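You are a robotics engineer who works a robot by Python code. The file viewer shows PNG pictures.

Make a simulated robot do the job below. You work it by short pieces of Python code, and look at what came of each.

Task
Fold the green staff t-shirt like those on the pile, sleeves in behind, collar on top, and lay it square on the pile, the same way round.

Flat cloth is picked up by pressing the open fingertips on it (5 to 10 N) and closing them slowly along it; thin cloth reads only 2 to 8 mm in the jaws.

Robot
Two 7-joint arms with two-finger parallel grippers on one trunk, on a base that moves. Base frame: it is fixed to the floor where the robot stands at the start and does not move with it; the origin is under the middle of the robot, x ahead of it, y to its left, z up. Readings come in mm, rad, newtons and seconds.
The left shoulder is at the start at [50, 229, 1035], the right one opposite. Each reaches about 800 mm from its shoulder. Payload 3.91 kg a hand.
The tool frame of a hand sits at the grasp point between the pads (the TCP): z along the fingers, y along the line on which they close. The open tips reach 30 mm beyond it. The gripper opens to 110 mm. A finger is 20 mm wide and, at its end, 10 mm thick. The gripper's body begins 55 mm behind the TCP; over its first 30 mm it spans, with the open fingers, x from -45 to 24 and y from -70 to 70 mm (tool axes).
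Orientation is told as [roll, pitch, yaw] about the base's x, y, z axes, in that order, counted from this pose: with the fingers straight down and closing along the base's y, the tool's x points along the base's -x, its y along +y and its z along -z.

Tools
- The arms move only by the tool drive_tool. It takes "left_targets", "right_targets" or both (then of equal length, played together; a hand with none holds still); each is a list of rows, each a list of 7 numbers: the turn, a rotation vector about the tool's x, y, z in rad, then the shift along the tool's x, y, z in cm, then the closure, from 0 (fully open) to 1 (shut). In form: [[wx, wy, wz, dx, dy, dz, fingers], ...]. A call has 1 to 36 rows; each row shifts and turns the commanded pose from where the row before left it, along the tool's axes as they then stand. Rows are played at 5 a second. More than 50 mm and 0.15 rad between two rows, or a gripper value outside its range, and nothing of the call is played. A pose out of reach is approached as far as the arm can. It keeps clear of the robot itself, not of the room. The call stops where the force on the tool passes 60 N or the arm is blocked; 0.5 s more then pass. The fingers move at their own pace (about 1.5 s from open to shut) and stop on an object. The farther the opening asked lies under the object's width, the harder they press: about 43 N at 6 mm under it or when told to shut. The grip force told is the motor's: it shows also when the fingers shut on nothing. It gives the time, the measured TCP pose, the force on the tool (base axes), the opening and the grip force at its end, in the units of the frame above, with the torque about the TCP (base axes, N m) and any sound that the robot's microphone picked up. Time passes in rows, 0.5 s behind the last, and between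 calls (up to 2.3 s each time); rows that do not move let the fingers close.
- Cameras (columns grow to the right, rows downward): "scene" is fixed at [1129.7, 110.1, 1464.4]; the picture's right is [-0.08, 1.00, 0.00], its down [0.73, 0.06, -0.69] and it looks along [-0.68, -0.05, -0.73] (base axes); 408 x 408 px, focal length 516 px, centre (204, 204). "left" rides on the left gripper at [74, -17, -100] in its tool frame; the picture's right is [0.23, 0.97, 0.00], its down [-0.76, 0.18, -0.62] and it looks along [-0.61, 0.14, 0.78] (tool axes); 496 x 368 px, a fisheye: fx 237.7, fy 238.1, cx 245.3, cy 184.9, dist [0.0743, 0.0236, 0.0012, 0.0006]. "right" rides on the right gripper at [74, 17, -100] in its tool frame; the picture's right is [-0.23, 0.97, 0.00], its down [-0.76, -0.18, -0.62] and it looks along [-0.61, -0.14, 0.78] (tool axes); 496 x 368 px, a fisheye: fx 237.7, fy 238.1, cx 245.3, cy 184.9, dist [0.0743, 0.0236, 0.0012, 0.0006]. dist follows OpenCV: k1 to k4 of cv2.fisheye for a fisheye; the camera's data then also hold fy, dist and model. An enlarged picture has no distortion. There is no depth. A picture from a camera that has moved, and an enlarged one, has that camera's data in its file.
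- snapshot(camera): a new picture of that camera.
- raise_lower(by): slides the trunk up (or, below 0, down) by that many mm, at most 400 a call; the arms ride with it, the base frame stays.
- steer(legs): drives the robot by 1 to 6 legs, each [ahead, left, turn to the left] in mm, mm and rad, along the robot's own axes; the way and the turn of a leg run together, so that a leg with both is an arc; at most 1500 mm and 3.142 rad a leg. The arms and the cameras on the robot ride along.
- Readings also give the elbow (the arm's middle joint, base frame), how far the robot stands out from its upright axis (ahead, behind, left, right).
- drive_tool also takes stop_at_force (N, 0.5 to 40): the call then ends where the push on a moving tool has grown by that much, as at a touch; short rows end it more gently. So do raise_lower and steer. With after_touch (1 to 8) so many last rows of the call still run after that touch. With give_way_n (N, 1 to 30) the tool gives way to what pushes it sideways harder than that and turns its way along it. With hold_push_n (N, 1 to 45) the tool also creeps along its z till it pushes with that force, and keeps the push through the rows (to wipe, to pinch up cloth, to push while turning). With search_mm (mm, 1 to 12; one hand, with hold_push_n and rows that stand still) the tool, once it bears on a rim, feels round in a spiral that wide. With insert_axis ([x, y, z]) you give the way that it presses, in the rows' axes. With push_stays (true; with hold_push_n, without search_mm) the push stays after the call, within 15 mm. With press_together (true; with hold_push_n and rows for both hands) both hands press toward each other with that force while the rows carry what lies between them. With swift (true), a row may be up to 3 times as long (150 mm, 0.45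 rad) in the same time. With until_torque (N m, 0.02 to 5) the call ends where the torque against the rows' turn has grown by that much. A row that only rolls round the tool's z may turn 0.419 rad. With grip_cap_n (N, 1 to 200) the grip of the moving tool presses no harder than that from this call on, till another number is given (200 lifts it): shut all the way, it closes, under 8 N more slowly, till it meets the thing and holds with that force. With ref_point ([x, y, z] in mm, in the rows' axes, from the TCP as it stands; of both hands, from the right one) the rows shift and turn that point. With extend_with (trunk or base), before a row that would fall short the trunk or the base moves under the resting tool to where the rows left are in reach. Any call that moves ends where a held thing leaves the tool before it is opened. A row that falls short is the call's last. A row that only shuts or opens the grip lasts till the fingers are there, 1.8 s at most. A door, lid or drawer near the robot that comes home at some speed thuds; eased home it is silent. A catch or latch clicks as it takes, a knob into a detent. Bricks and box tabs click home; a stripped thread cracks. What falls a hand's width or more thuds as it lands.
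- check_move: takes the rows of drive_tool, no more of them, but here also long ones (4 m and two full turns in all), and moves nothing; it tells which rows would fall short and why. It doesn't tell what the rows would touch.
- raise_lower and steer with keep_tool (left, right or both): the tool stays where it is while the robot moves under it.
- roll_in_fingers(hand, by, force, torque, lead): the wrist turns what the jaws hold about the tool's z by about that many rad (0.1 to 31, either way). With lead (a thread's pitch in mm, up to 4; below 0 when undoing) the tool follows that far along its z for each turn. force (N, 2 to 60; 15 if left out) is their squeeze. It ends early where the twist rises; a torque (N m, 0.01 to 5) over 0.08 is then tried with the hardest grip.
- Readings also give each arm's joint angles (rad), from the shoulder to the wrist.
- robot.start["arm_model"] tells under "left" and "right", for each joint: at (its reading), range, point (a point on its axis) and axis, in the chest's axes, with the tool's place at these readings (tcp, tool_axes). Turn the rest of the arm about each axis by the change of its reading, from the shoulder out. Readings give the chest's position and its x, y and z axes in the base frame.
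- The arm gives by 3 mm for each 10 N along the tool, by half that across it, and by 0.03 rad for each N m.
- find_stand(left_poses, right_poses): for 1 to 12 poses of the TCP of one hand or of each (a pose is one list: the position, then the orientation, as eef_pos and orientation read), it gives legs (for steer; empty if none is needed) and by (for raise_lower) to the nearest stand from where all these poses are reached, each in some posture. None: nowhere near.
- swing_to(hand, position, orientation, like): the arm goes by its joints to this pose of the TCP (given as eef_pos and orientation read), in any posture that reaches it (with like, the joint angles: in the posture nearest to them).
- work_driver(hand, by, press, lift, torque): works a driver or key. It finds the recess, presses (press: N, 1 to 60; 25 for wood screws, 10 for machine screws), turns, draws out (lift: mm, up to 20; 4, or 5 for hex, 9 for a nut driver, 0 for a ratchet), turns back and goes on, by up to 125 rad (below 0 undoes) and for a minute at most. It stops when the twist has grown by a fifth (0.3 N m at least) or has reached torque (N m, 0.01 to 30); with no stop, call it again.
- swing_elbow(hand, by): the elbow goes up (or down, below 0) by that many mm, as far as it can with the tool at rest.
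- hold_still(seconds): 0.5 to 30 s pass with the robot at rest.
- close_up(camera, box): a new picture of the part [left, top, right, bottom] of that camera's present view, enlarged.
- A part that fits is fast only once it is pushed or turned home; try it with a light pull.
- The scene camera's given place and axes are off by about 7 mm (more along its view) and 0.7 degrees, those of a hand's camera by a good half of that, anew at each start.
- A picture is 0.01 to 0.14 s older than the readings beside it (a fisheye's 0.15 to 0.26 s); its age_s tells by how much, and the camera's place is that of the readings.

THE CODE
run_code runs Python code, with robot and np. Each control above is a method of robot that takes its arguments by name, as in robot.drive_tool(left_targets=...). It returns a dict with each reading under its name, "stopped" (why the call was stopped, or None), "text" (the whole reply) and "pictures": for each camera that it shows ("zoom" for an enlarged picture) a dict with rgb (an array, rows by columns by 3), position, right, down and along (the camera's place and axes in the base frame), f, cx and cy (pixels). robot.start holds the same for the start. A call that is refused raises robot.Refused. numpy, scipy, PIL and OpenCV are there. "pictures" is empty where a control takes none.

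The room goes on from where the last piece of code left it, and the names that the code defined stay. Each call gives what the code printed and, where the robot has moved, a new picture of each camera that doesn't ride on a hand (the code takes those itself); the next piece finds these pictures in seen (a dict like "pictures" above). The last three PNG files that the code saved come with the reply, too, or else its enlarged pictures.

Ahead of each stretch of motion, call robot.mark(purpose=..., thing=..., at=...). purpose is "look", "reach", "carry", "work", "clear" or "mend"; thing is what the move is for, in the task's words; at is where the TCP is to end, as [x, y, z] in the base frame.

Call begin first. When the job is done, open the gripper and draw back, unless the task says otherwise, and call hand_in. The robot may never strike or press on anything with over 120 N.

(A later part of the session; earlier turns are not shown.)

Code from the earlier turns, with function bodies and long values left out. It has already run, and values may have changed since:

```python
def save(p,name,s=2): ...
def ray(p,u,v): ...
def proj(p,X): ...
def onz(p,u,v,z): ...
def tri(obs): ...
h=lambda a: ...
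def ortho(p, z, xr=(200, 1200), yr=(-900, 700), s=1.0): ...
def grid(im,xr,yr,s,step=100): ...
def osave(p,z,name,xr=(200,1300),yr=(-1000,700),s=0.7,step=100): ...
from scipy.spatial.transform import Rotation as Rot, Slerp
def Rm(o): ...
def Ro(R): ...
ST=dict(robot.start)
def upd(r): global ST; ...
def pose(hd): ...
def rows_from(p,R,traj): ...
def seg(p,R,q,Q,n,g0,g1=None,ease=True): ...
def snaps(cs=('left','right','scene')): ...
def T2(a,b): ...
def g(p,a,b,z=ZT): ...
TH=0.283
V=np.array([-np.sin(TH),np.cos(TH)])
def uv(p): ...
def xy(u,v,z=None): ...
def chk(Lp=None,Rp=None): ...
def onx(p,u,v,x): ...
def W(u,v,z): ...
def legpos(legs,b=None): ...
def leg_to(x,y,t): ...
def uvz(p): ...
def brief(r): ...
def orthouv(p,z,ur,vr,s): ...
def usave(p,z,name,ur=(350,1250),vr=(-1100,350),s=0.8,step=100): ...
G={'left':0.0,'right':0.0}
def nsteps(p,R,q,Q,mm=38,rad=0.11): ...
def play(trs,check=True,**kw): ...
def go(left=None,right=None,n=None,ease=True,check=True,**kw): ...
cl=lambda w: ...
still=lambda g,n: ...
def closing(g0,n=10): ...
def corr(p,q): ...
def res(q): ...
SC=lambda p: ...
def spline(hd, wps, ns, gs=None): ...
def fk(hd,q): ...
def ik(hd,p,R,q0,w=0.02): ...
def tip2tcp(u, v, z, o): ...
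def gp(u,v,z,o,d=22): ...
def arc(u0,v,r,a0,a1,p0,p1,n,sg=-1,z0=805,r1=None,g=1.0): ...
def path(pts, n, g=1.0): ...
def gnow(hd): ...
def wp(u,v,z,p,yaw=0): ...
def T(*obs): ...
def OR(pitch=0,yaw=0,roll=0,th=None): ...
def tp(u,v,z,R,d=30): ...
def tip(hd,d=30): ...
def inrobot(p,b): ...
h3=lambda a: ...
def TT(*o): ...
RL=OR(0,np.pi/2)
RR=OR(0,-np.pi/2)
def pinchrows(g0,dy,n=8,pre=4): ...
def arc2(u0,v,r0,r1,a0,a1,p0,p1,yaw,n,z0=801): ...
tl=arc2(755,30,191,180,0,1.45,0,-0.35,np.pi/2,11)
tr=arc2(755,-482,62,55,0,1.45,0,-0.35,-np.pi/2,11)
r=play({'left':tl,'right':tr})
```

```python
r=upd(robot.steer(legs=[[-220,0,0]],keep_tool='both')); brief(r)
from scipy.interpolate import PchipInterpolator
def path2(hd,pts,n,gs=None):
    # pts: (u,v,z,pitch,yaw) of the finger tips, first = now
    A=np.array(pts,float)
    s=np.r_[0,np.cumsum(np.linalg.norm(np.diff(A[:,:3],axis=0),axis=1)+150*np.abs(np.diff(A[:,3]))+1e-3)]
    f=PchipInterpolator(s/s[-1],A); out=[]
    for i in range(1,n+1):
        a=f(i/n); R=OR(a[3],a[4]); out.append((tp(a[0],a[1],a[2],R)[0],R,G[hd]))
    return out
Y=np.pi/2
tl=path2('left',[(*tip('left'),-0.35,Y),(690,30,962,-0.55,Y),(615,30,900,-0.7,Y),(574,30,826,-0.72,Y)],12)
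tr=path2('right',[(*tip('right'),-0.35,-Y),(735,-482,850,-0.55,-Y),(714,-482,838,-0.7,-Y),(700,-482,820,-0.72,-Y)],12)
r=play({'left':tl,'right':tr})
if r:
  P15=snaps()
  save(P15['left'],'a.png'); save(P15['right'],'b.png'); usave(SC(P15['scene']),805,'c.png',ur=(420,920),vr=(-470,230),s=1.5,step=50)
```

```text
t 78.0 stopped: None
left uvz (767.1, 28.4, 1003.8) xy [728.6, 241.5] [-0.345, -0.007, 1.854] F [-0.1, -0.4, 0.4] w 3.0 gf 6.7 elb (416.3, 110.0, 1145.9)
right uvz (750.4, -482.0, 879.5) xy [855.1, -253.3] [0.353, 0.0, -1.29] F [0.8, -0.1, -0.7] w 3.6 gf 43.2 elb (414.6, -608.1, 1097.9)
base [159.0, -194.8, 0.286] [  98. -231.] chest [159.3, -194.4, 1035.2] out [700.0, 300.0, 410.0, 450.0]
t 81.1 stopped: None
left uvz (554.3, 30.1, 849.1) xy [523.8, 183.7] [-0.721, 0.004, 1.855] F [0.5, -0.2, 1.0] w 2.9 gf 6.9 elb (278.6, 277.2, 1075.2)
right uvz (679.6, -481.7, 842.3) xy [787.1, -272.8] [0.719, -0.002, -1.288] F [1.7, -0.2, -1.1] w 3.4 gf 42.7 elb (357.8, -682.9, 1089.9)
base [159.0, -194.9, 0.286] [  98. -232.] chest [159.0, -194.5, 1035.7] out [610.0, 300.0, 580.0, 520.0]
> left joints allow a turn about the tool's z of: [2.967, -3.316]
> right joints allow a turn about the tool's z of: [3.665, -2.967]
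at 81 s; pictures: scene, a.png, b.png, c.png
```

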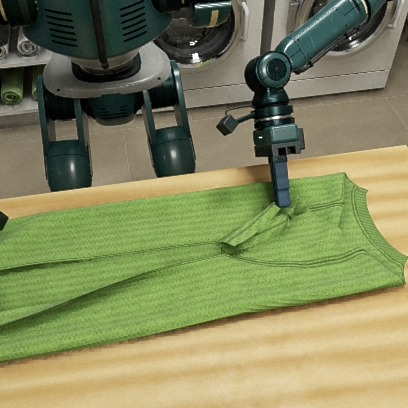

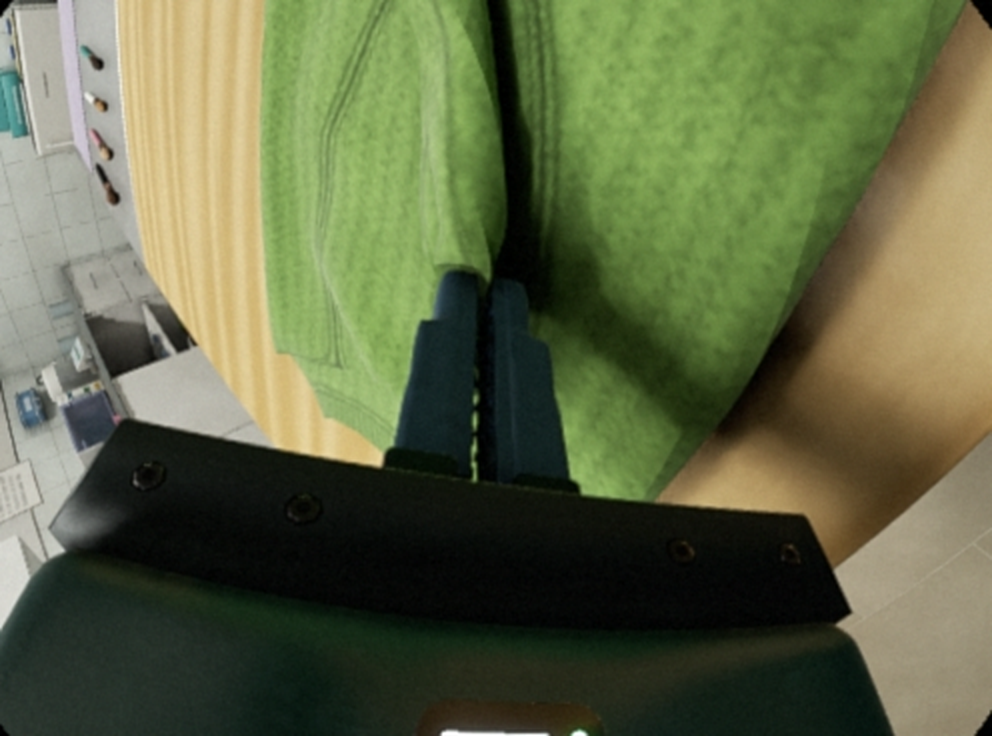

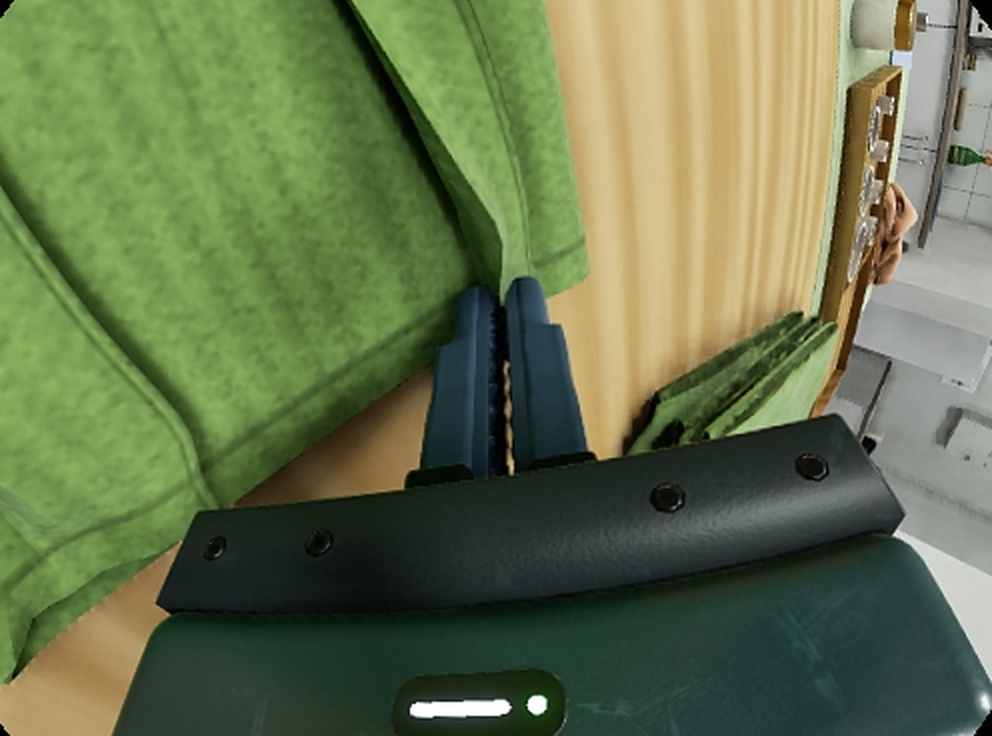

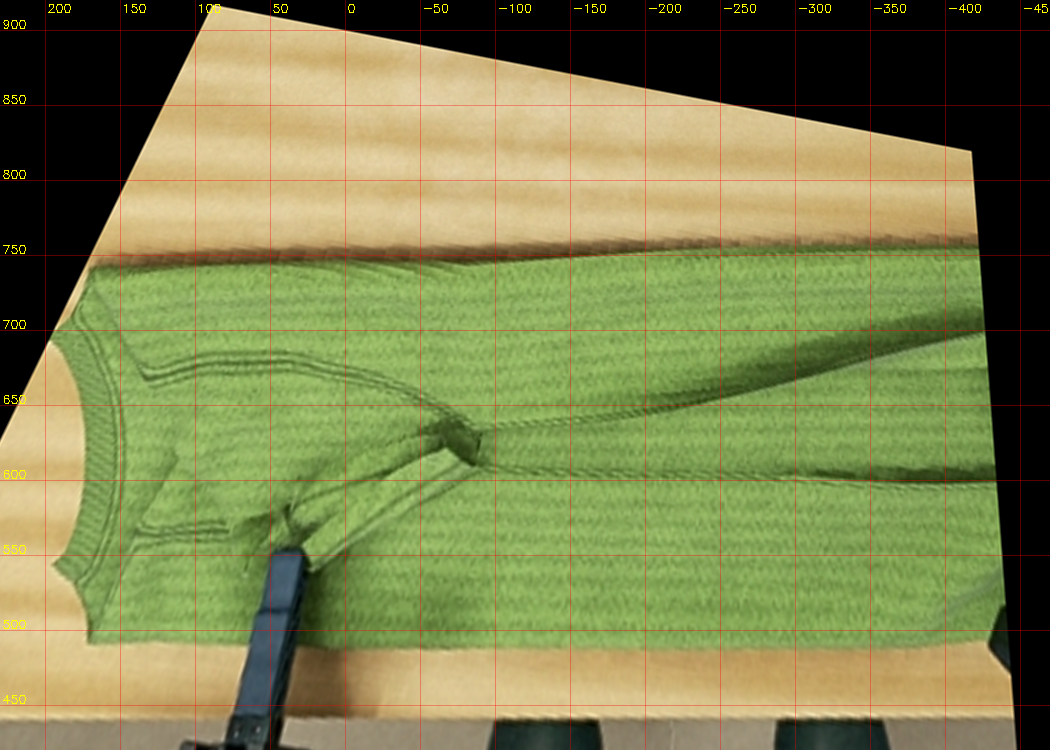

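```python
RL=OR(-0.72,Y); RR=OR(-0.72,-Y)
tl=spline('left',[tp(598,30,850,RL),tp(598,30,824,RL)],[3,3])
tr=spline('right',[tp(701,-482,820,RR),tp(700,-482,819,RR)],[3,3])
r=play({'left':tl,'right':tr})
usave(SC(snaps(('scene',))['scene']),805,'a.png',ur=(420,920),vr=(-470,230),s=1.5,step=50)
robot.mark(purpose='clear',thing='far side of the green staff t-shirt',at=list(tp(530,30,850,RL)[0]))
tl=spline('left',[tp(596,30,824,RL),tp(560,30,826,RL),tp(525,30,850,OR(-0.6,Y))],[3,3,3],[cl(24),cl(24),cl(24)])
tr=spline('right',[tp(698,-482,819,RR),tp(660,-482,821,RR),tp(620,-482,850,OR(-0.6,-Y))],[3,3,3],[cl(24),cl(24),cl(24)])
r=play({'left':tl,'right':tr})
if r:
  P16=snaps()
  save(P16['right'],'b.png'); usave(SC(P16['scene']),805,'c.png',ur=(420,920),vr=(-470,230),s=1.5,step=50)
```

```text
t 82.9 stopped: None
left uvz (578.2, 29.6, 846.0) xy [546.9, 189.9] [-0.721, -0.005, 1.856] F [-0.3, -0.1, 0.6] w 2.9 gf 6.6 elb (294.9, 269.3, 1076.0)
right uvz (680.6, -481.9, 841.9) xy [788.1, -272.7] [0.719, -0.002, -1.288] F [1.7, 0.1, -1.2] w 3.4 gf 42.8 elb (358.3, -683.2, 1089.1)
base [159.0, -194.8, 0.286] [  98. -231.] chest [159.1, -194.4, 1035.6] out [610.0, 300.0, 570.0, 520.0]
> left joints allow a turn about the tool's z of: [2.967, -3.316]
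> right joints allow a turn about the tool's z of: [3.665, -2.967]
t 85.4 stopped: None
left uvz (507.8, 30.6, 874.7) xy [479.1, 171.2] [-0.6, 0.003, 1.852] F [0.0, -0.2, 0.2] w 23.6 gf 0.0 elb (251.1, 287.4, 1079.0)
right uvz (602.4, -482.5, 875.1) xy [713.2, -295.1] [0.602, 0.005, -1.288] F [1.6, 0.0, -1.1] w 24.3 gf 0.0 elb (314.9, -711.2, 1109.2)
base [159.0, -194.8, 0.286] [  98. -231.] chest [159.1, -194.4, 1034.8] out [540.0, 300.0, 580.0, 550.0]
> left joints allow a turn about the tool's z of: [2.793, -3.316]
> right joints allow a turn about the tool's z of: [3.491, -2.793]
at 86 s; pictures: scene, a.png, b.png, c.png
```

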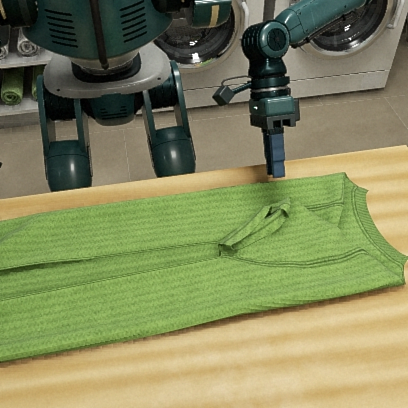

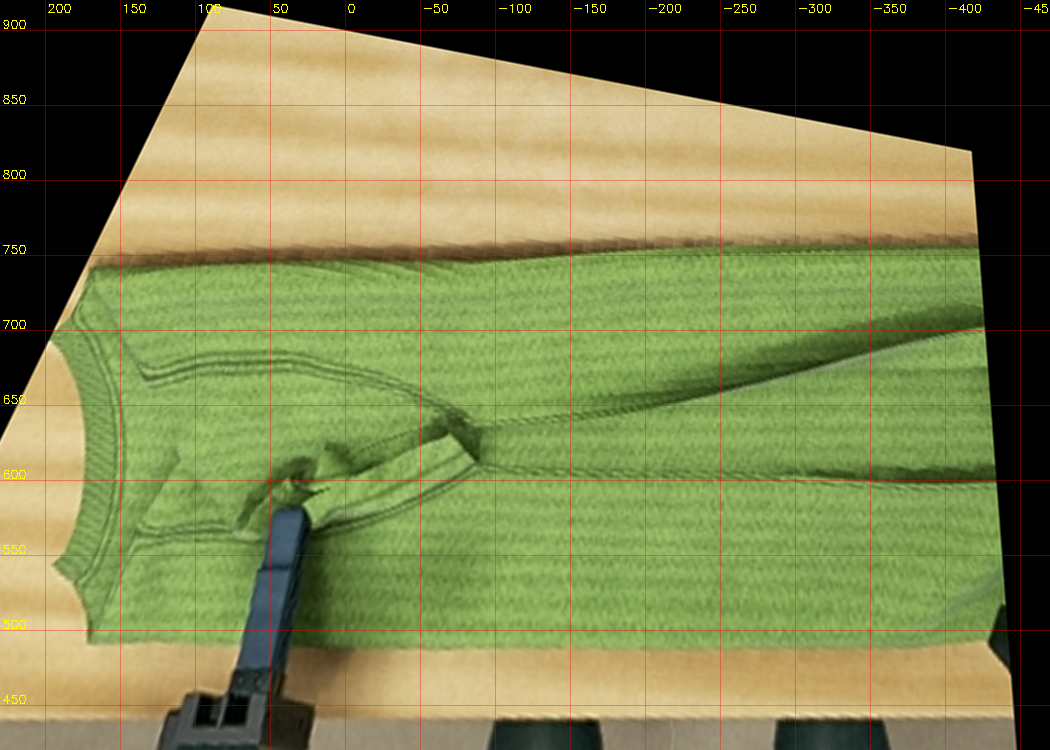

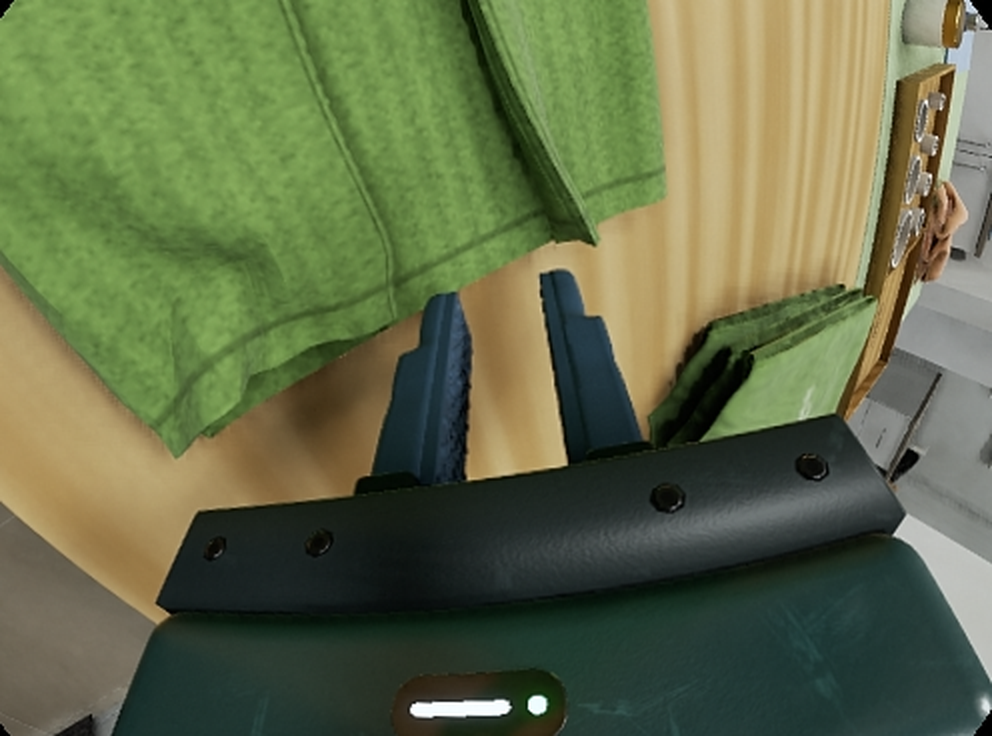

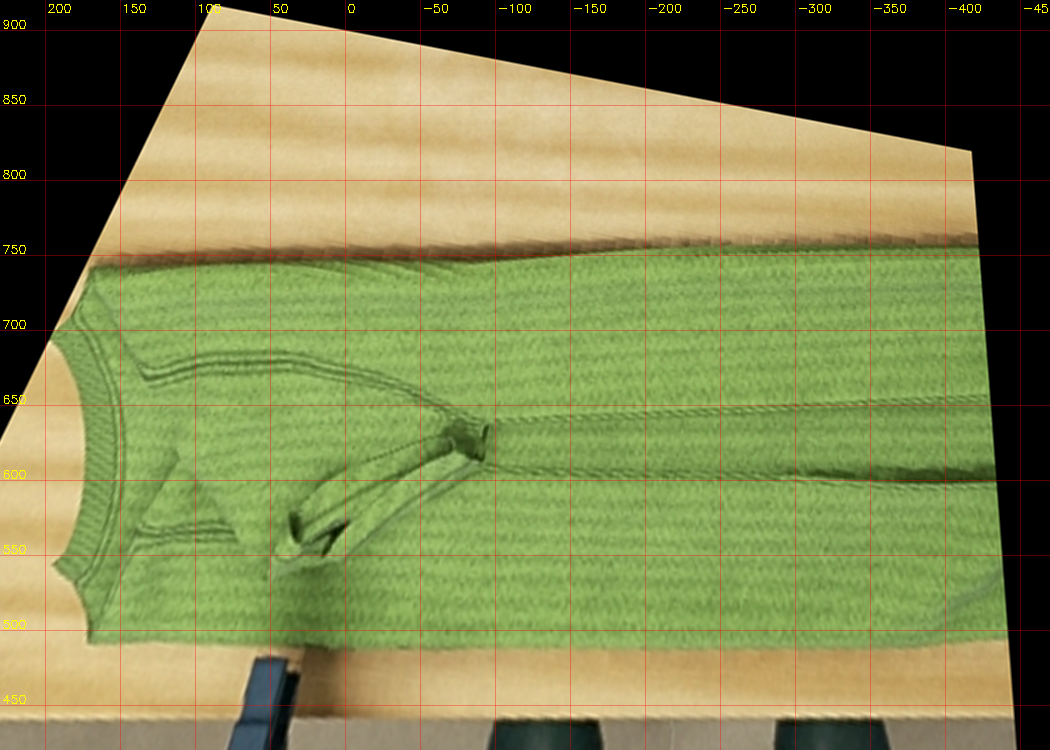

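```python
Za=robot.close_up(camera='scene',box=[205,170,315,280])['pictures']['zoom']; save(Za,'a.png')
Zc=robot.close_up(camera='left',box=[60,0,280,220])['pictures']['zoom']; save(Zc,'b.png')
usave(P16['right'],804,'c.png',ur=(450,820),vr=(-560,-330),s=2.5,step=50)
```

```text
at 86 s; pictures: a.png, b.png, c.png
```

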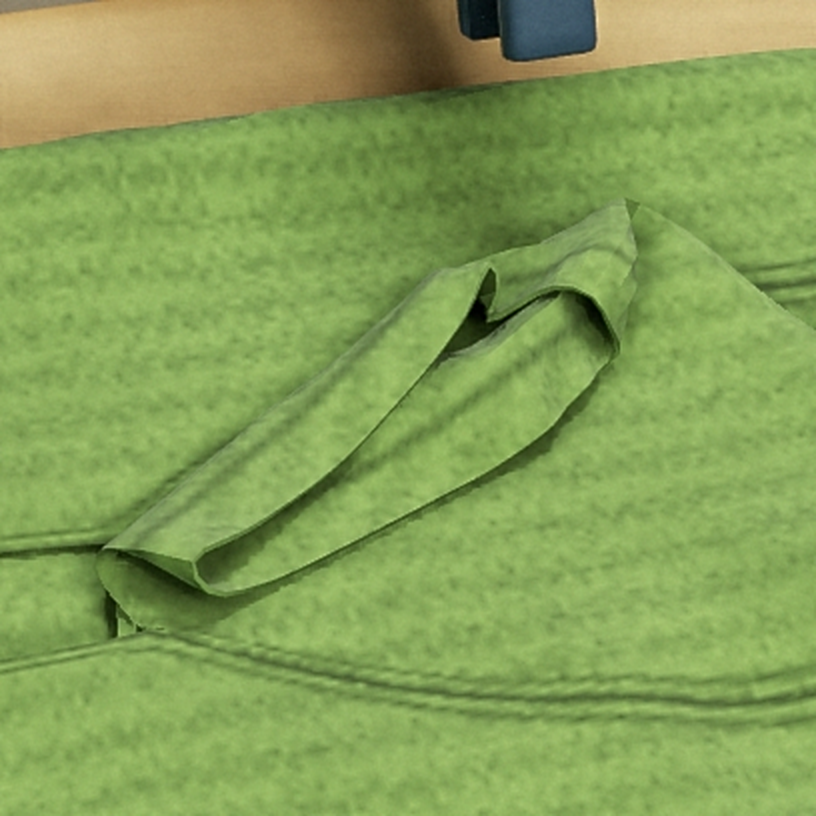

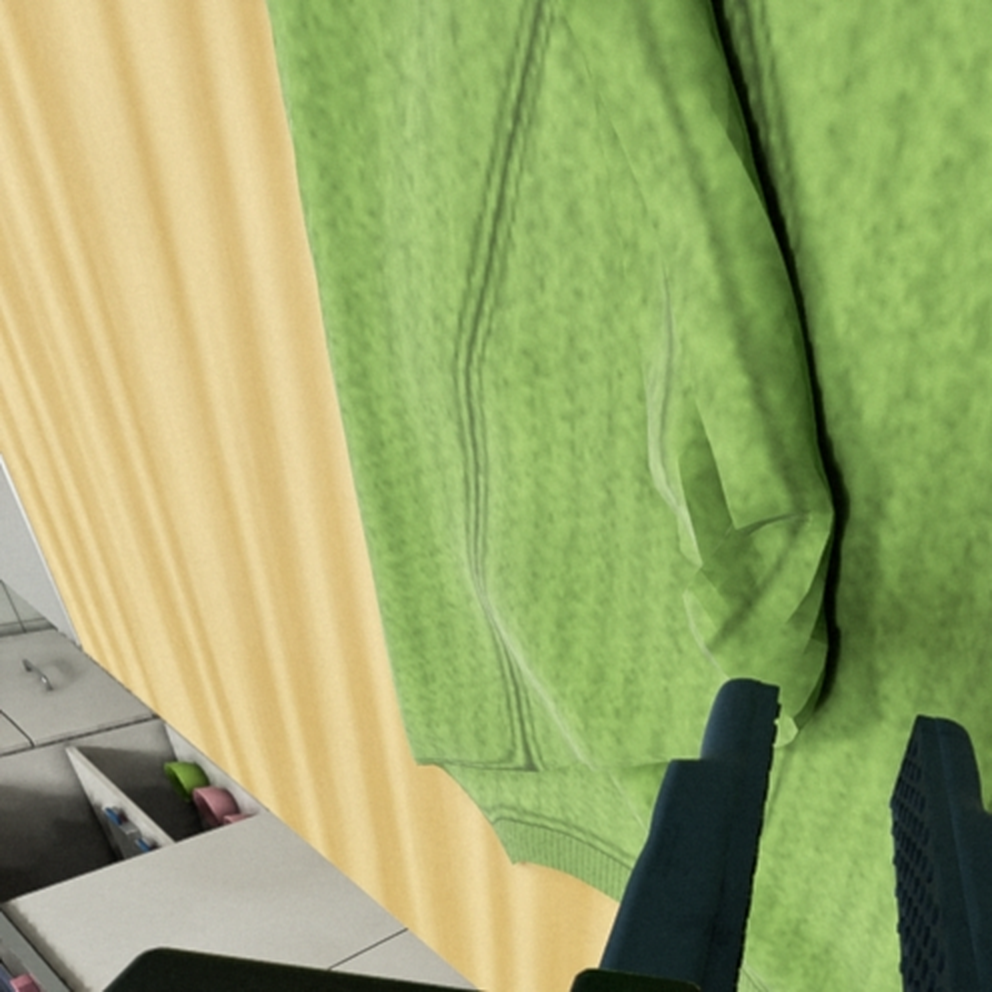

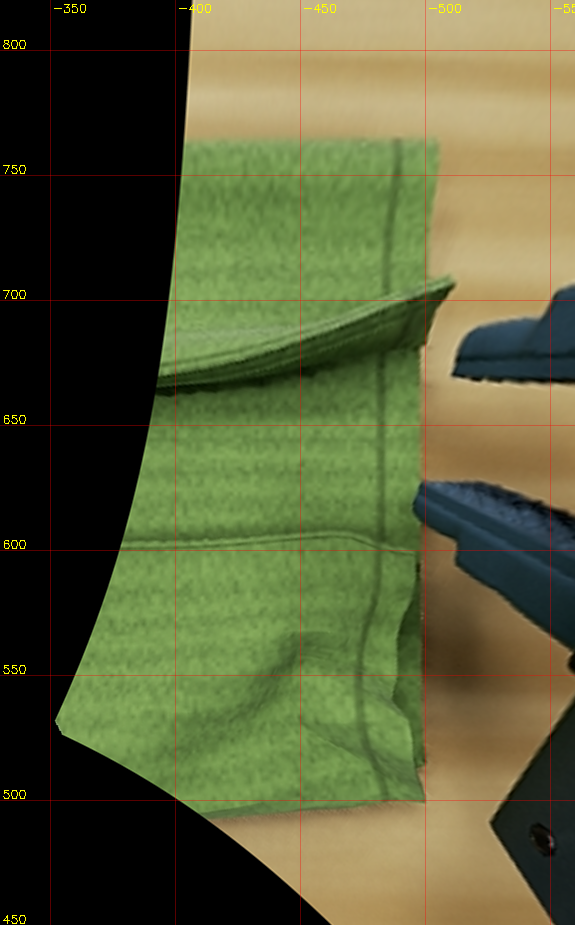

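```python
robot.mark(purpose='mend',thing='turned-back cuff and hem corner of the green staff t-shirt',at=list(tp(525,-42,815,OR(-0.25,Y+0.5))[0]))
RL=OR(-0.15,Y+0.5); RR=OR(-0.2,-Y)
tl=spline('left',[tp(620,24,852,RL),tp(642,26,815,RL),tp(625,18,809,RL),tp(528,-38,809,RL),tp(510,-48,860,RL)],[6,3,2,9,3],[cl(14),cl(14),cl(14),cl(14),cl(14)])
tr=spline('right',[tp(715,-480,852,RR),tp(736,-480,815,RR),tp(725,-480,808,RR),tp(640,-480,807,RR),tp(630,-480,860,RR)],[6,3,2,9,3],[cl(14),cl(14),cl(14),cl(14),cl(14)])
r=play({'left':tl,'right':tr})
if r:
  P17=snaps()
  Za=robot.close_up(camera='scene',box=[185,150,325,290])['pictures']['zoom']; save(Za,'a.png')
  save(P17['right'],'b.png'); usave(SC(P17['scene']),805,'c.png',ur=(420,920),vr=(-470,230),s=1.5,step=50)
```

```text
t 90.6 stopped: None
left uvz (505.5, -47.7, 889.2) xy [498.7, 95.3] [-0.127, 0.068, 2.347] F [0.0, -0.2, 0.4] w 12.7 gf 0.1 elb (346.4, 217.0, 1132.0)
right uvz (624.4, -479.7, 889.8) xy [733.5, -286.3] [0.197, -0.002, -1.288] F [0.6, -0.1, -0.4] w 14.4 gf 0.0 elb (358.7, -667.8, 1129.0)
base [159.0, -194.8, 0.286] [  98. -231.] chest [159.1, -194.5, 1034.7] out [570.0, 300.0, 520.0, 510.0]
> left joints allow a turn about the tool's z of: [3.142, -2.793]
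> right joints allow a turn about the tool's z of: [3.84, -2.094]
at 91 s; pictures: scene, a.png, b.png, c.png
```

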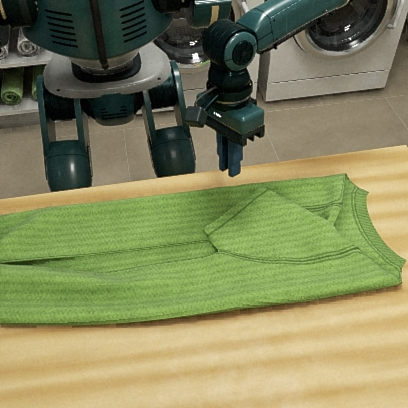

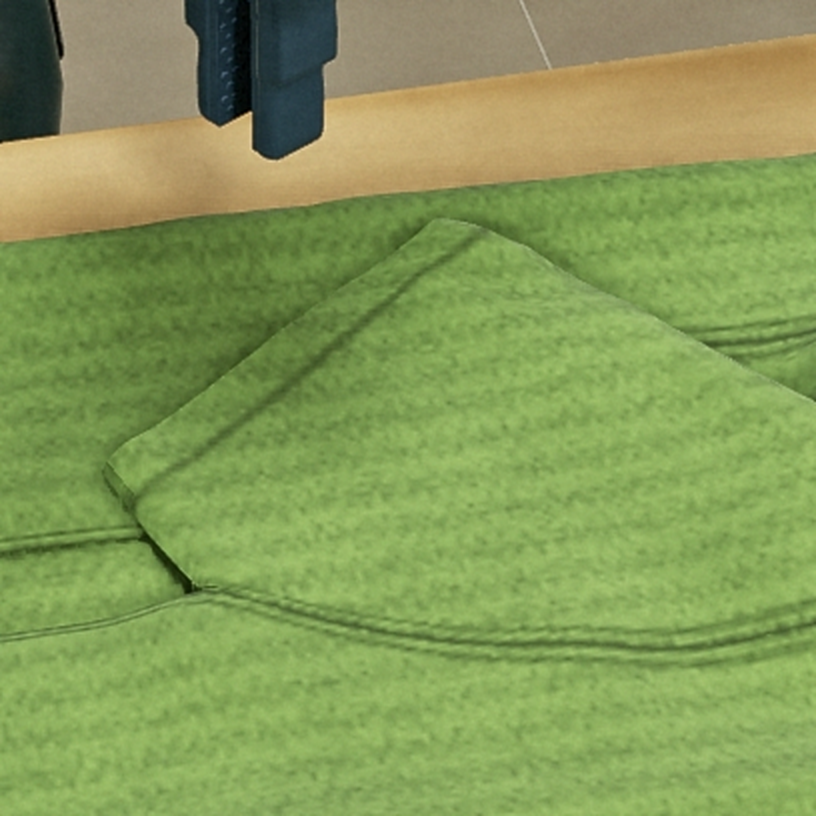

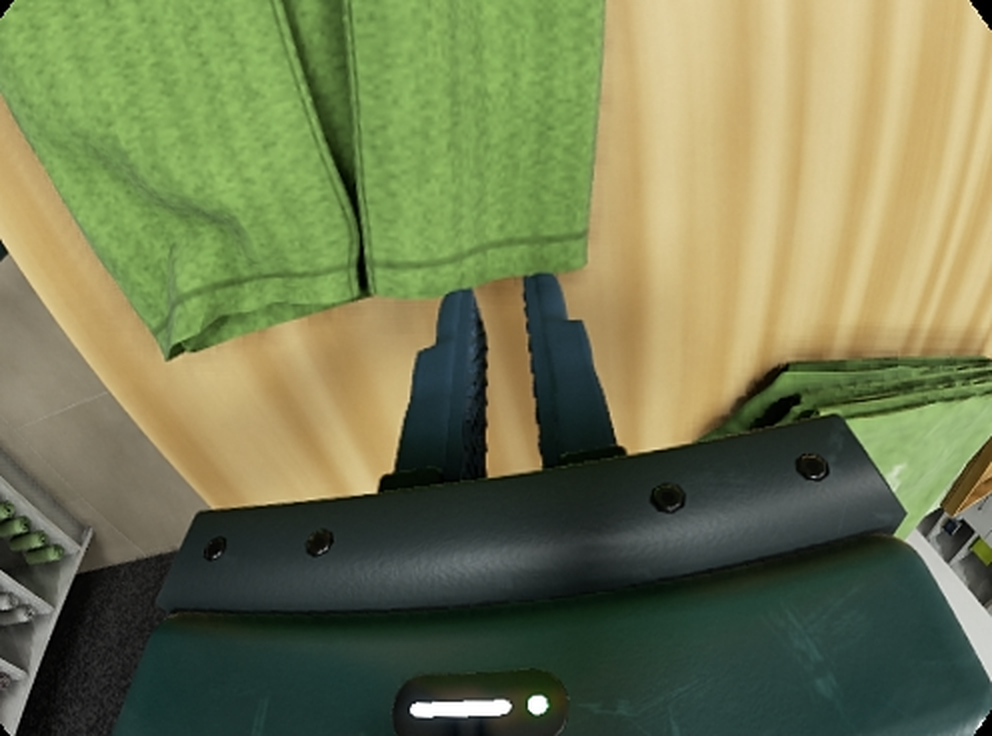

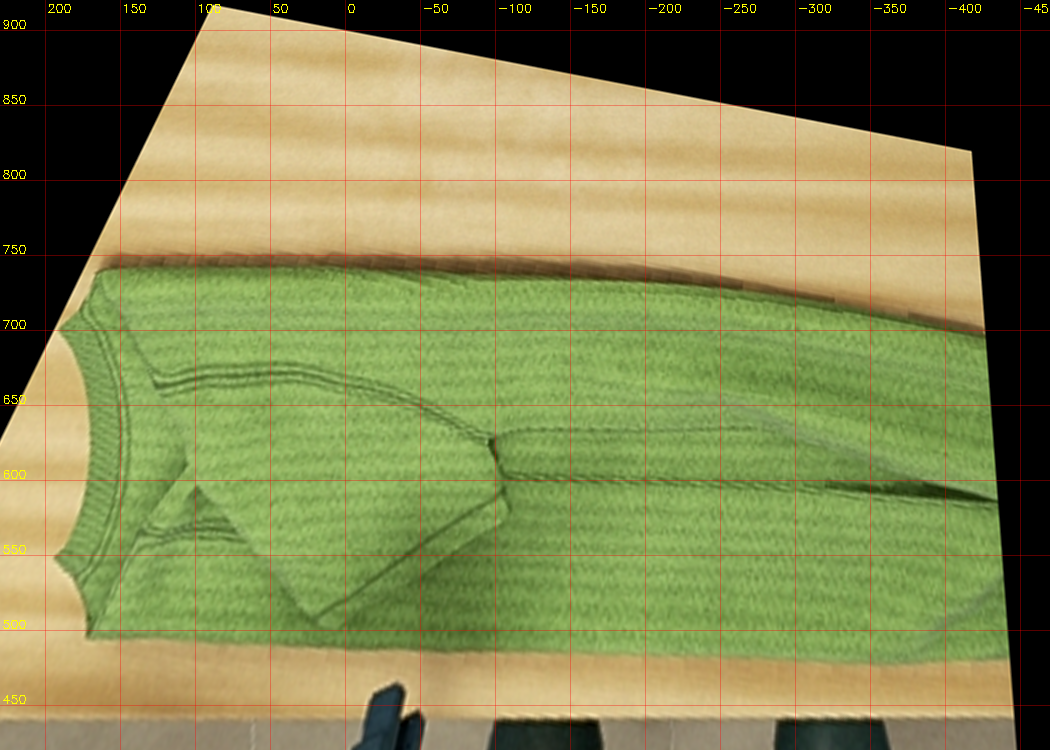

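```python
usave(P17['right'],804,'a.png',ur=(440,800),vr=(-560,-330),s=2.5,step=50)
Za=robot.close_up(camera='scene',box=[0,190,150,340])['pictures']['zoom']; save(Za,'b.png')
Zb=robot.close_up(camera='right',box=[70,10,310,250])['pictures']['zoom']; save(Zb,'c.png')
```

```text
at 91 s; pictures: a.png, b.png, c.png
```

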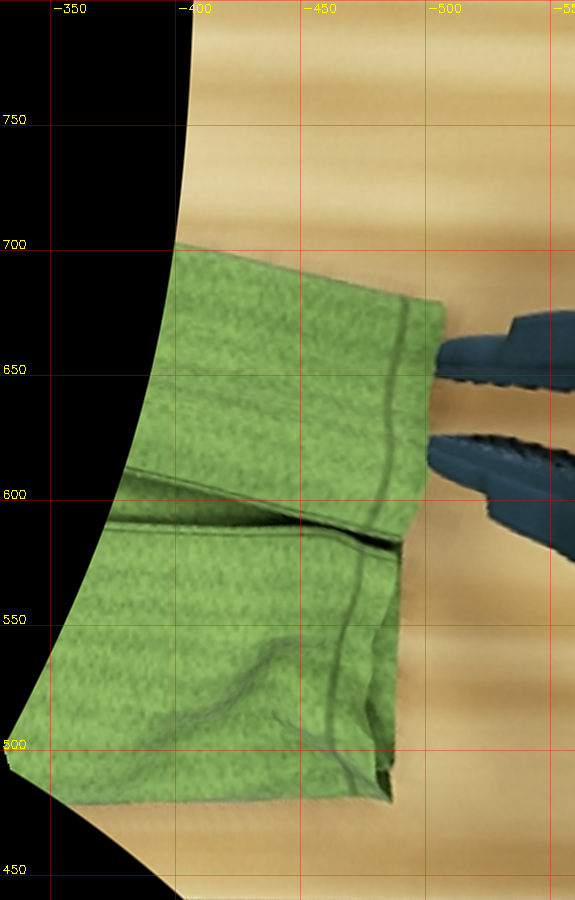

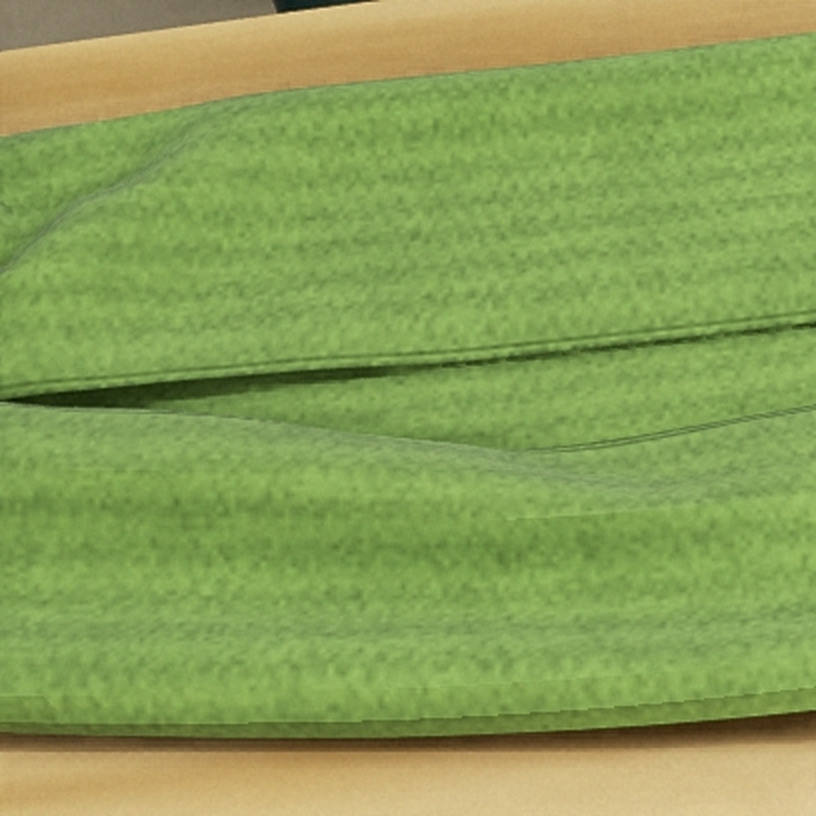

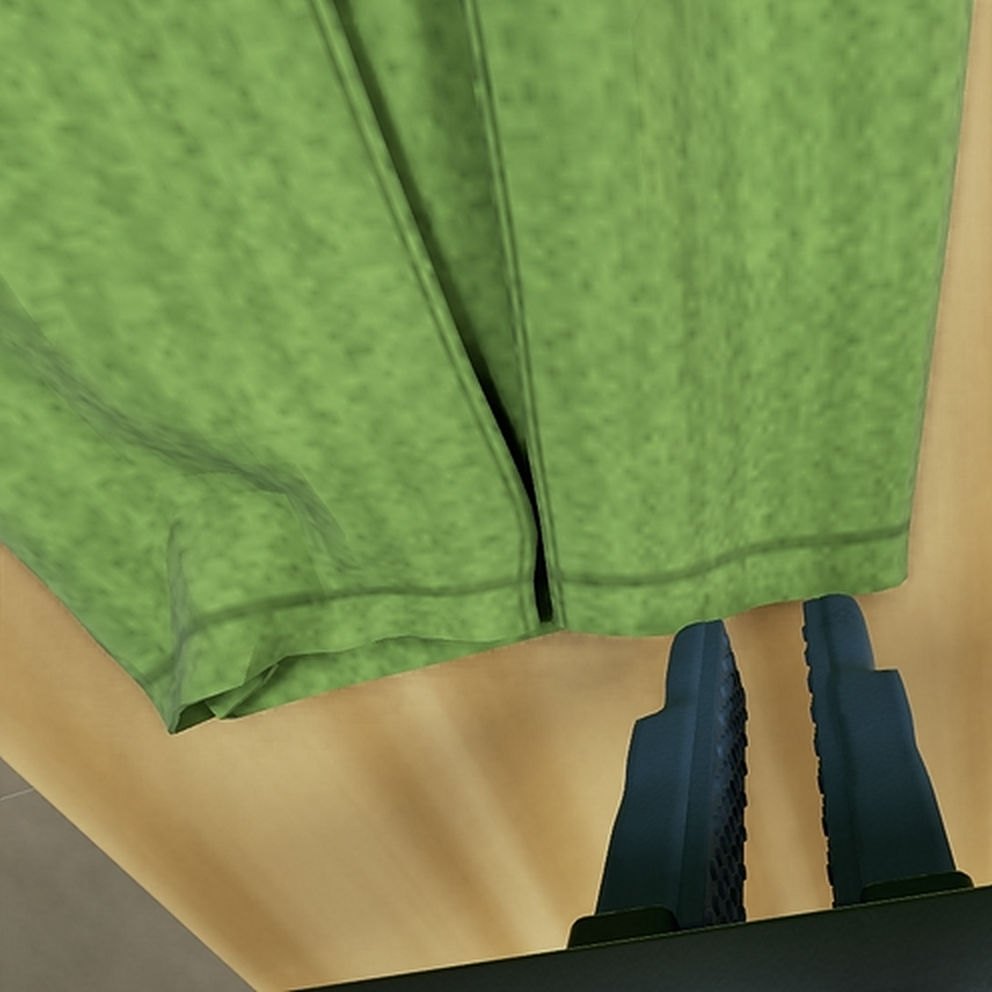

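```python
robot.mark(purpose='mend',thing='dragged far hem corner of the green staff t-shirt',at=list(tp(740,-484,806,OR(0,-Y))[0]))
RR=OR(0,-Y)
tr=spline('right',[tp(657,-478,822,RR),tp(658,-478,806,RR),tp(738,-484,806,RR)],[4,3,10])
r=play({'right':tr})
if r:
  P18=snaps()
  save(P18['right'],'b.png'); usave(SC(P18['scene']),805,'c.png',ur=(420,920),vr=(-470,230),s=1.5,step=50)
```

```text
t 94.4 stopped: None
left uvz (505.6, -47.8, 889.1) xy [498.8, 95.3] [-0.127, 0.068, 2.347] F [0.0, -0.5, 0.2] w 12.7 gf 0.0 elb (346.4, 217.0, 1132.0)
right uvz (737.8, -484.3, 835.9) xy [843.7, -259.0] [0.0, 0.002, -1.286] F [-0.3, 0.4, 0.3] w 14.4 gf 0.1 elb (445.7, -547.3, 1061.9)
base [159.0, -194.8, 0.286] [  98. -231.] chest [159.0, -194.5, 1034.8] out [700.0, 300.0, 520.0, 380.0]
> right joints allow a turn about the tool's z of: [4.363, -1.745]
at 95 s; pictures: scene, b.png, c.png
```

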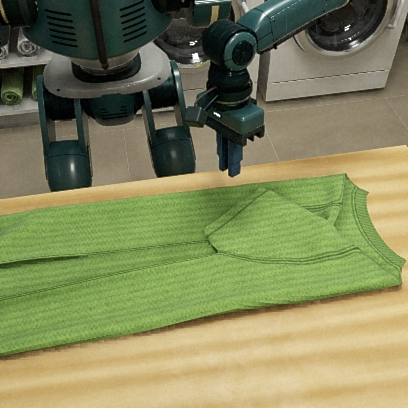

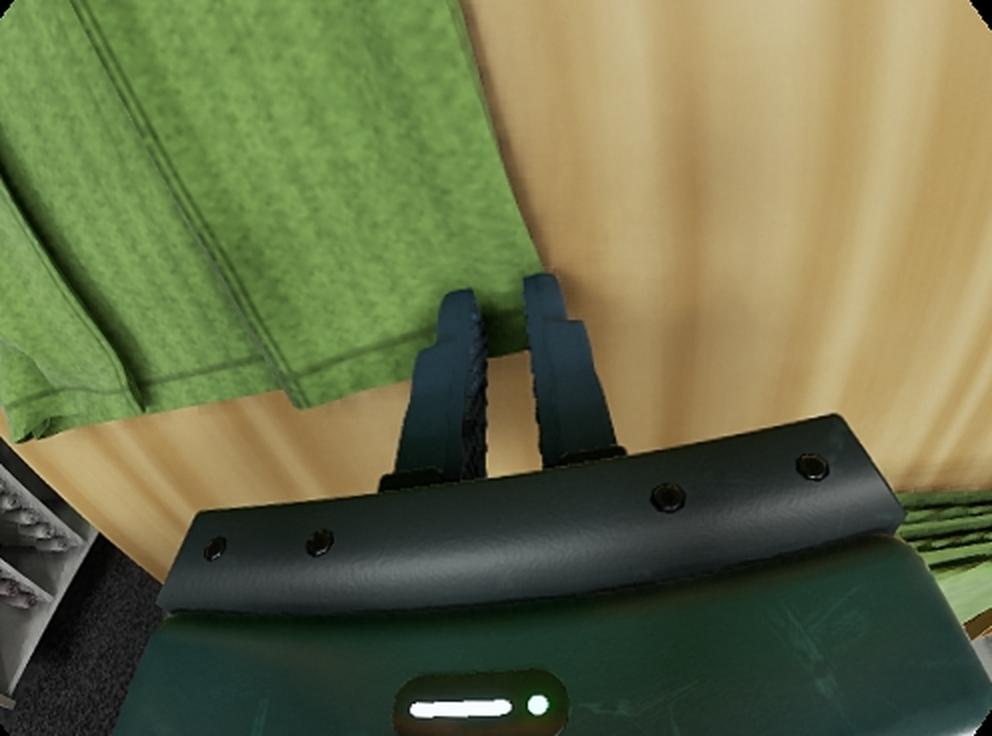

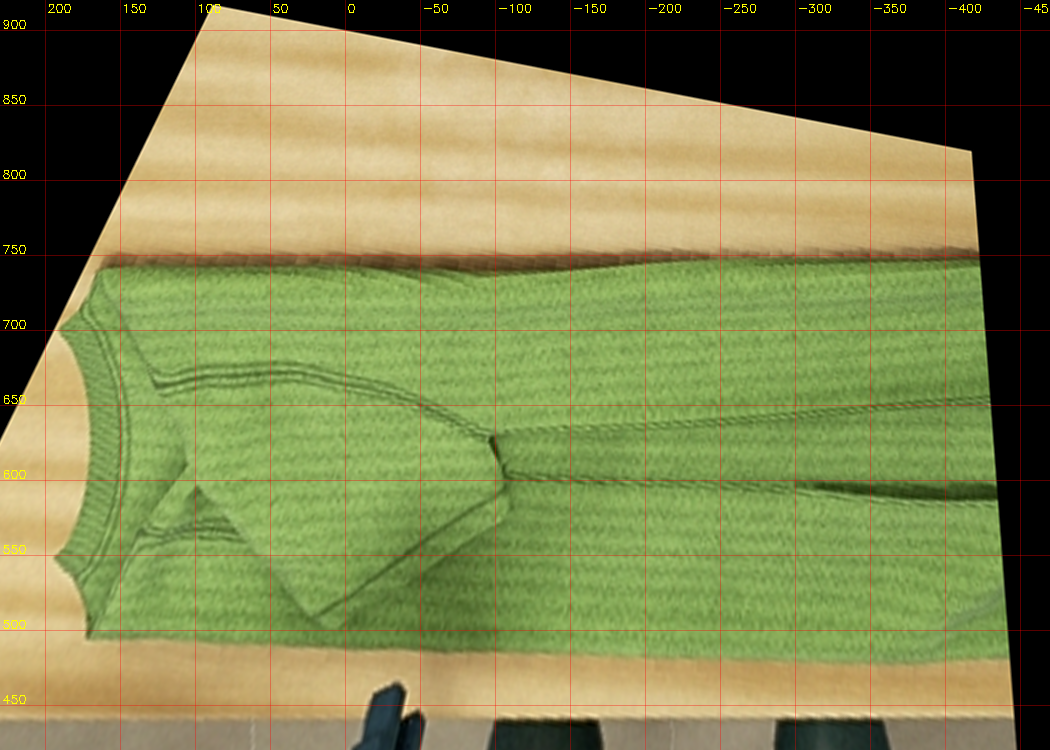

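```python
def basenow():
    c=ST['chest position']; a=ST['chest axes'][0]; return (c[0],c[1],np.arctan2(a[1],a[0]))
def emu(p,R,b,dz=0):
    b0=basenow(); Q=Rot.from_euler('z',b0[2]-b[2]).as_matrix()
    return Q@(np.array(p)-[b[0],b[1],dz])+[b0[0],b0[1],0], Q@R
def B(u,v,phi): return (*xy(u,v),TH+phi)
def chkseq(seq):
    # seq: list of (base,dz,(pL,RL),(pR,RR))
    L=[(*emu(*s[2],s[0],s[1]),0.5) for s in seq]; Rr=[(*emu(*s[3],s[0],s[1]),0.5) for s in seq]
    try: return robot.check_move(left_targets=rows_from(*pose('left'),L),right_targets=rows_from(*pose('right'),Rr))['text']
    except robot.Refused as e: return 'refused '+str(e)
def pair(v,z,roll,b,dz=0,uL=515,uR=722,yl=np.pi,yr=-np.pi):
    # roll>0: fingers point to +v
    return (b,dz,tp(uL,v,z,OR(0,yl,roll)),tp(uR,v,z,OR(0,yr,roll)))
print(OR(0,np.pi,0.5)[:,2], V)
for phi,ub,vb in ((0,200,-330),(0.5,200,-560),(0.5,240,-560),(0.78,250,-680)):
    b1=B(ub,vb,phi); b2=B(ub,vb+430,phi)
    seq=[pair(-478,880,0,b1,yl=2.6,yr=-2.4),pair(-478,880,0,b1),pair(-478,803,0,b1),pair(-440,930,-0.15,b1),pair(-380,1010,-0.3,b1),pair(105,910,-0.6,b2),pair(120,825,-0.6,b2),pair(160,850,-0.3,b2),pair(140,805,0,b2),pair(100,950,0.2,b2),pair(0,1100,0.6,b2),pair(-20,1210,0.9,b2)]
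    print(phi,ub,vb,chkseq(seq),'\n')
```

```text
[-0.13387362  0.46035497 -0.87758256] [-0.27923757  0.96022205]
0 200 -330 left hand would fall short: row 11, 12 (row 11: the arm would meet the robot's body; short by 40.0 mm and 0.087 rad; no clear posture reaches the last pose from here; it does with the base 0.0 mm ahead and -200.0 to the left and the trunk moved by 150.0; with extend_with the robot looks for a place from which the rows are in reach) 

0.5 200 -560 left hand would fall short: row 12 (row 12: the arm would meet the robot's body; short by 91.0 mm and 0.244 rad; no clear posture reaches the last pose from here; it does with the base -71.0 mm ahead and -71.0 to the left and the trunk moved by 150.0; it does with the tool turned by [-0.401, -0.14, -0.297] rad about the base axes; with extend_with the robot looks for a place from which the rows are in reach)
right hand would fall short: row 6, 7, 8 (row 6: joint 3, 6 at its end (1 is at the shoulder); short by 71.0 mm and 0.175 rad; another posture of the arm reaches the last pose; with extend_with the robot looks for a place from which the rows are in reach) 

0.5 240 -560 left hand would fall short: row 12 (row 12: the arm would meet the robot's body; short by 92.0 mm and 0.244 rad; no clear posture reaches the last pose from here; it does with the base -71.0 mm ahead and -71.0 to the left and the trunk moved by 150.0; it does with the tool turned by [-0.401, -0.14, -0.297] rad about the base axes; with extend_with the robot looks for a place from which the rows are in reach)
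right hand would fall short: row 6, 7, 8 (row 6: joint 2, 3, 6 at its end (1 is at the shoulder); short by 30.0 mm and 0.087 rad; another posture of the arm reaches the last pose; with extend_with the robot looks for a place from which the rows are in reach) 

0.78 250 -680 left hand would fall short: row 12 (row 12: the arm would meet the robot's body; short by 30.0 mm and 0.087 rad; the last pose is in reach with the trunk moved by 100.0 mm; with extend_with the robot looks for a place from which the rows are in reach)
right hand would fall short: row 6, 7, 8, 9 (row 6: joint 3, 6 at its end (1 is at the shoulder); short by 91.0 mm and 0.227 rad; another posture of the arm reaches the last pose; with extend_with the robot looks for a place from which the rows are in reach)
at 95 s; pictures: scene
```

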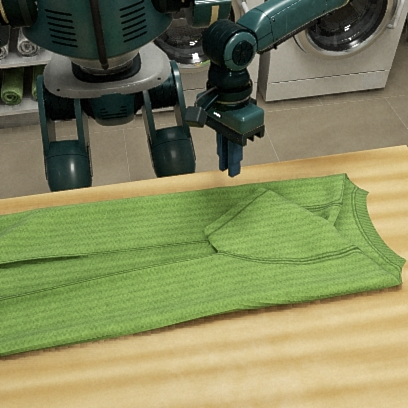

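```python
def pairw(m,z,psi,roll,half=105,yl=np.pi,yr=-np.pi):
    # m: xy of the midpoint; psi: left->right direction relative to the table's u
    d=np.array([np.cos(TH+psi),np.sin(TH+psi)]); out=[]
    for sg,yw in ((-1,yl),(1,yr)):
        R=OR(0,yw,roll,th=TH+psi); p=np.r_[np.array(m)+sg*half*d,z]
        out.append((p-30*R[:,2],R))
    return out
PS=-np.pi/2-TH-0.024
b1=B(200,-330,0); b2=B(200,100,0)
for xb,dz,tt in ((480,0,1.1),(480,0,1.3),(500,0,1.0),(480,120,1.0)):
    b3=(xb,-508,-0.024)
    seq=[pair(-478,880,0,b1,yl=2.6,yr=-2.4),pair(-478,803,0,b1),pair(-380,1010,-0.3,b1),pair(120,825,-0.6,b2),pair(140,805,0,b2),
     (b2,0,*pairw(xy(630,100),950,0,0.1)),(b2,0,*pairw(xy(660,80),1060,-0.4,0.35)),(b2,0,*pairw(xy(700,80),1150,-0.9,0.6)),(b2,0,*pairw(xy(760,100),1215,-np.pi/2,0.9)),
     (b3,dz,*pairw((1120,-520),1215,PS,1.0)),(b3,dz,*pairw((1275,-524),1205,PS,tt)),(b3,dz,*pairw((1220,-522),1120,PS,tt)),(b3,dz,*pairw((1080,-518),980,PS,0.9)),(b3,dz,*pairw((990,-514),875,PS,0.7)),(b3,dz,*pairw((970,-514),870,PS,0.2)),(b3,dz,*pairw((890,-514),870,PS,0.2))]
    print(xb,dz,tt,chkseq(seq),'\n')
```

```text
480 0 1.1 left hand would fall short: row 11 (row 11: the arm is stretched; short by 15.0 mm and 0.017 rad; another posture of the arm reaches the last pose; with extend_with the robot looks for a place from which the rows are in reach)
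right hand would fall short: row 11 (row 11: the arm is stretched; short by 17.0 mm and 0.017 rad; another posture of the arm reaches the last pose; with extend_with the robot looks for a place from which the rows are in reach) 

480 0 1.3 every row is in reach 

500 0 1.0 left hand would fall short: row 11 (row 11: the arm is stretched; short by 14.0 mm and 0.0 rad; another posture of the arm reaches the last pose; with extend_with the robot looks for a place from which the rows are in reach)
right hand would fall short: row 11 (row 11: the arm is stretched; short by 15.0 mm and 0.0 rad; another posture of the arm reaches the last pose; with extend_with the robot looks for a place from which the rows are in reach) 

480 120 1.0 every row is in reach
at 95 s; pictures: scene
```

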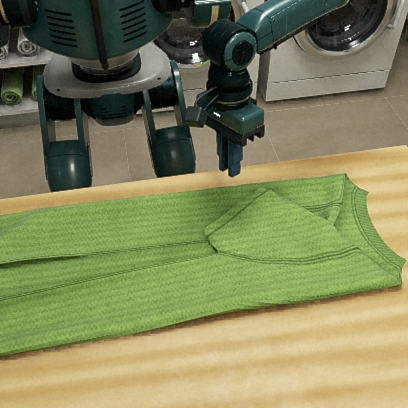

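```python
robot.mark(purpose='reach',thing='hem of the green staff t-shirt',at=W(716,-470,835))
bn=basenow(); bu=uvz([bn[0],bn[1],0]); du,dv=200-bu[0],-330-bu[1]; print(bu,du,dv)
RL=OR(0,np.pi); RR=OR(0,-np.pi)
tl=spline('left',[tp(480,-110,885,OR(-0.1,Y+0.8)),tp(518-du,-462-dv,875,RL)],[4,12],[cl(24),cl(38)])
tr=spline('right',[tp(736,-482,850,OR(0,-Y-0.08)),tp(716-du,-468-dv,875,OR(0,-np.pi+1e-3))],[3,13],[cl(14),cl(38)])
r=play({'left':tl,'right':tr})
if r:
  r=upd(robot.steer(legs=[[float(du),float(dv),0]])); brief(r)
  P19=snaps()
  usave(P19['left'],804,'a.png',ur=(420,700),vr=(-600,-300),s=3,step=25)
  usave(P19['right'],804,'b.png',ur=(550,830),vr=(-600,-300),s=3,step=25)
```

```text
(98.4, -231.2, 0.0) 101.6 -98.80000000000001
t 98.3 stopped: None
left uvz (416.6, -363.6, 903.5) xy [501.6, -232.8] [-0.002, 0.003, -2.855] F [-0.1, -0.2, 0.4] w 38.8 gf 0.0 elb (415.5, -75.0, 1176.1)
right uvz (613.9, -369.4, 904.1) xy [692.6, -183.3] [0.002, 0.001, -2.859] F [0.2, 0.0, 0.1] w 36.5 gf 0.1 elb (406.4, -575.3, 1165.0)
base [159.0, -194.8, 0.286] [  98. -231.] chest [159.0, -194.7, 1035.6] out [620.0, 300.0, 300.0, 420.0]
> left joints allow a turn about the tool's z of: [4.712, -1.745]
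> right joints allow a turn about the tool's z of: [2.269, -3.84]
t 99.9 stopped: None
left uvz (516.8, -462.6, 903.8) xy [625.4, -299.9] [0.0, 0.005, -2.855] F [0.3, -0.2, 0.6] w 38.8 gf 0.0 elb (515.9, -174.0, 1176.1)
right uvz (714.0, -467.6, 904.4) xy [816.2, -249.6] [0.002, 0.002, -2.857] F [0.0, 0.1, 0.1] w 36.5 gf 0.2 elb (506.9, -674.4, 1165.2)
base [285.8, -256.2, 0.287] [ 203. -326.] chest [282.8, -261.5, 1035.7] out [620.0, 300.0, 300.0, 420.0]
at 100 s; pictures: scene, a.png, b.png
```

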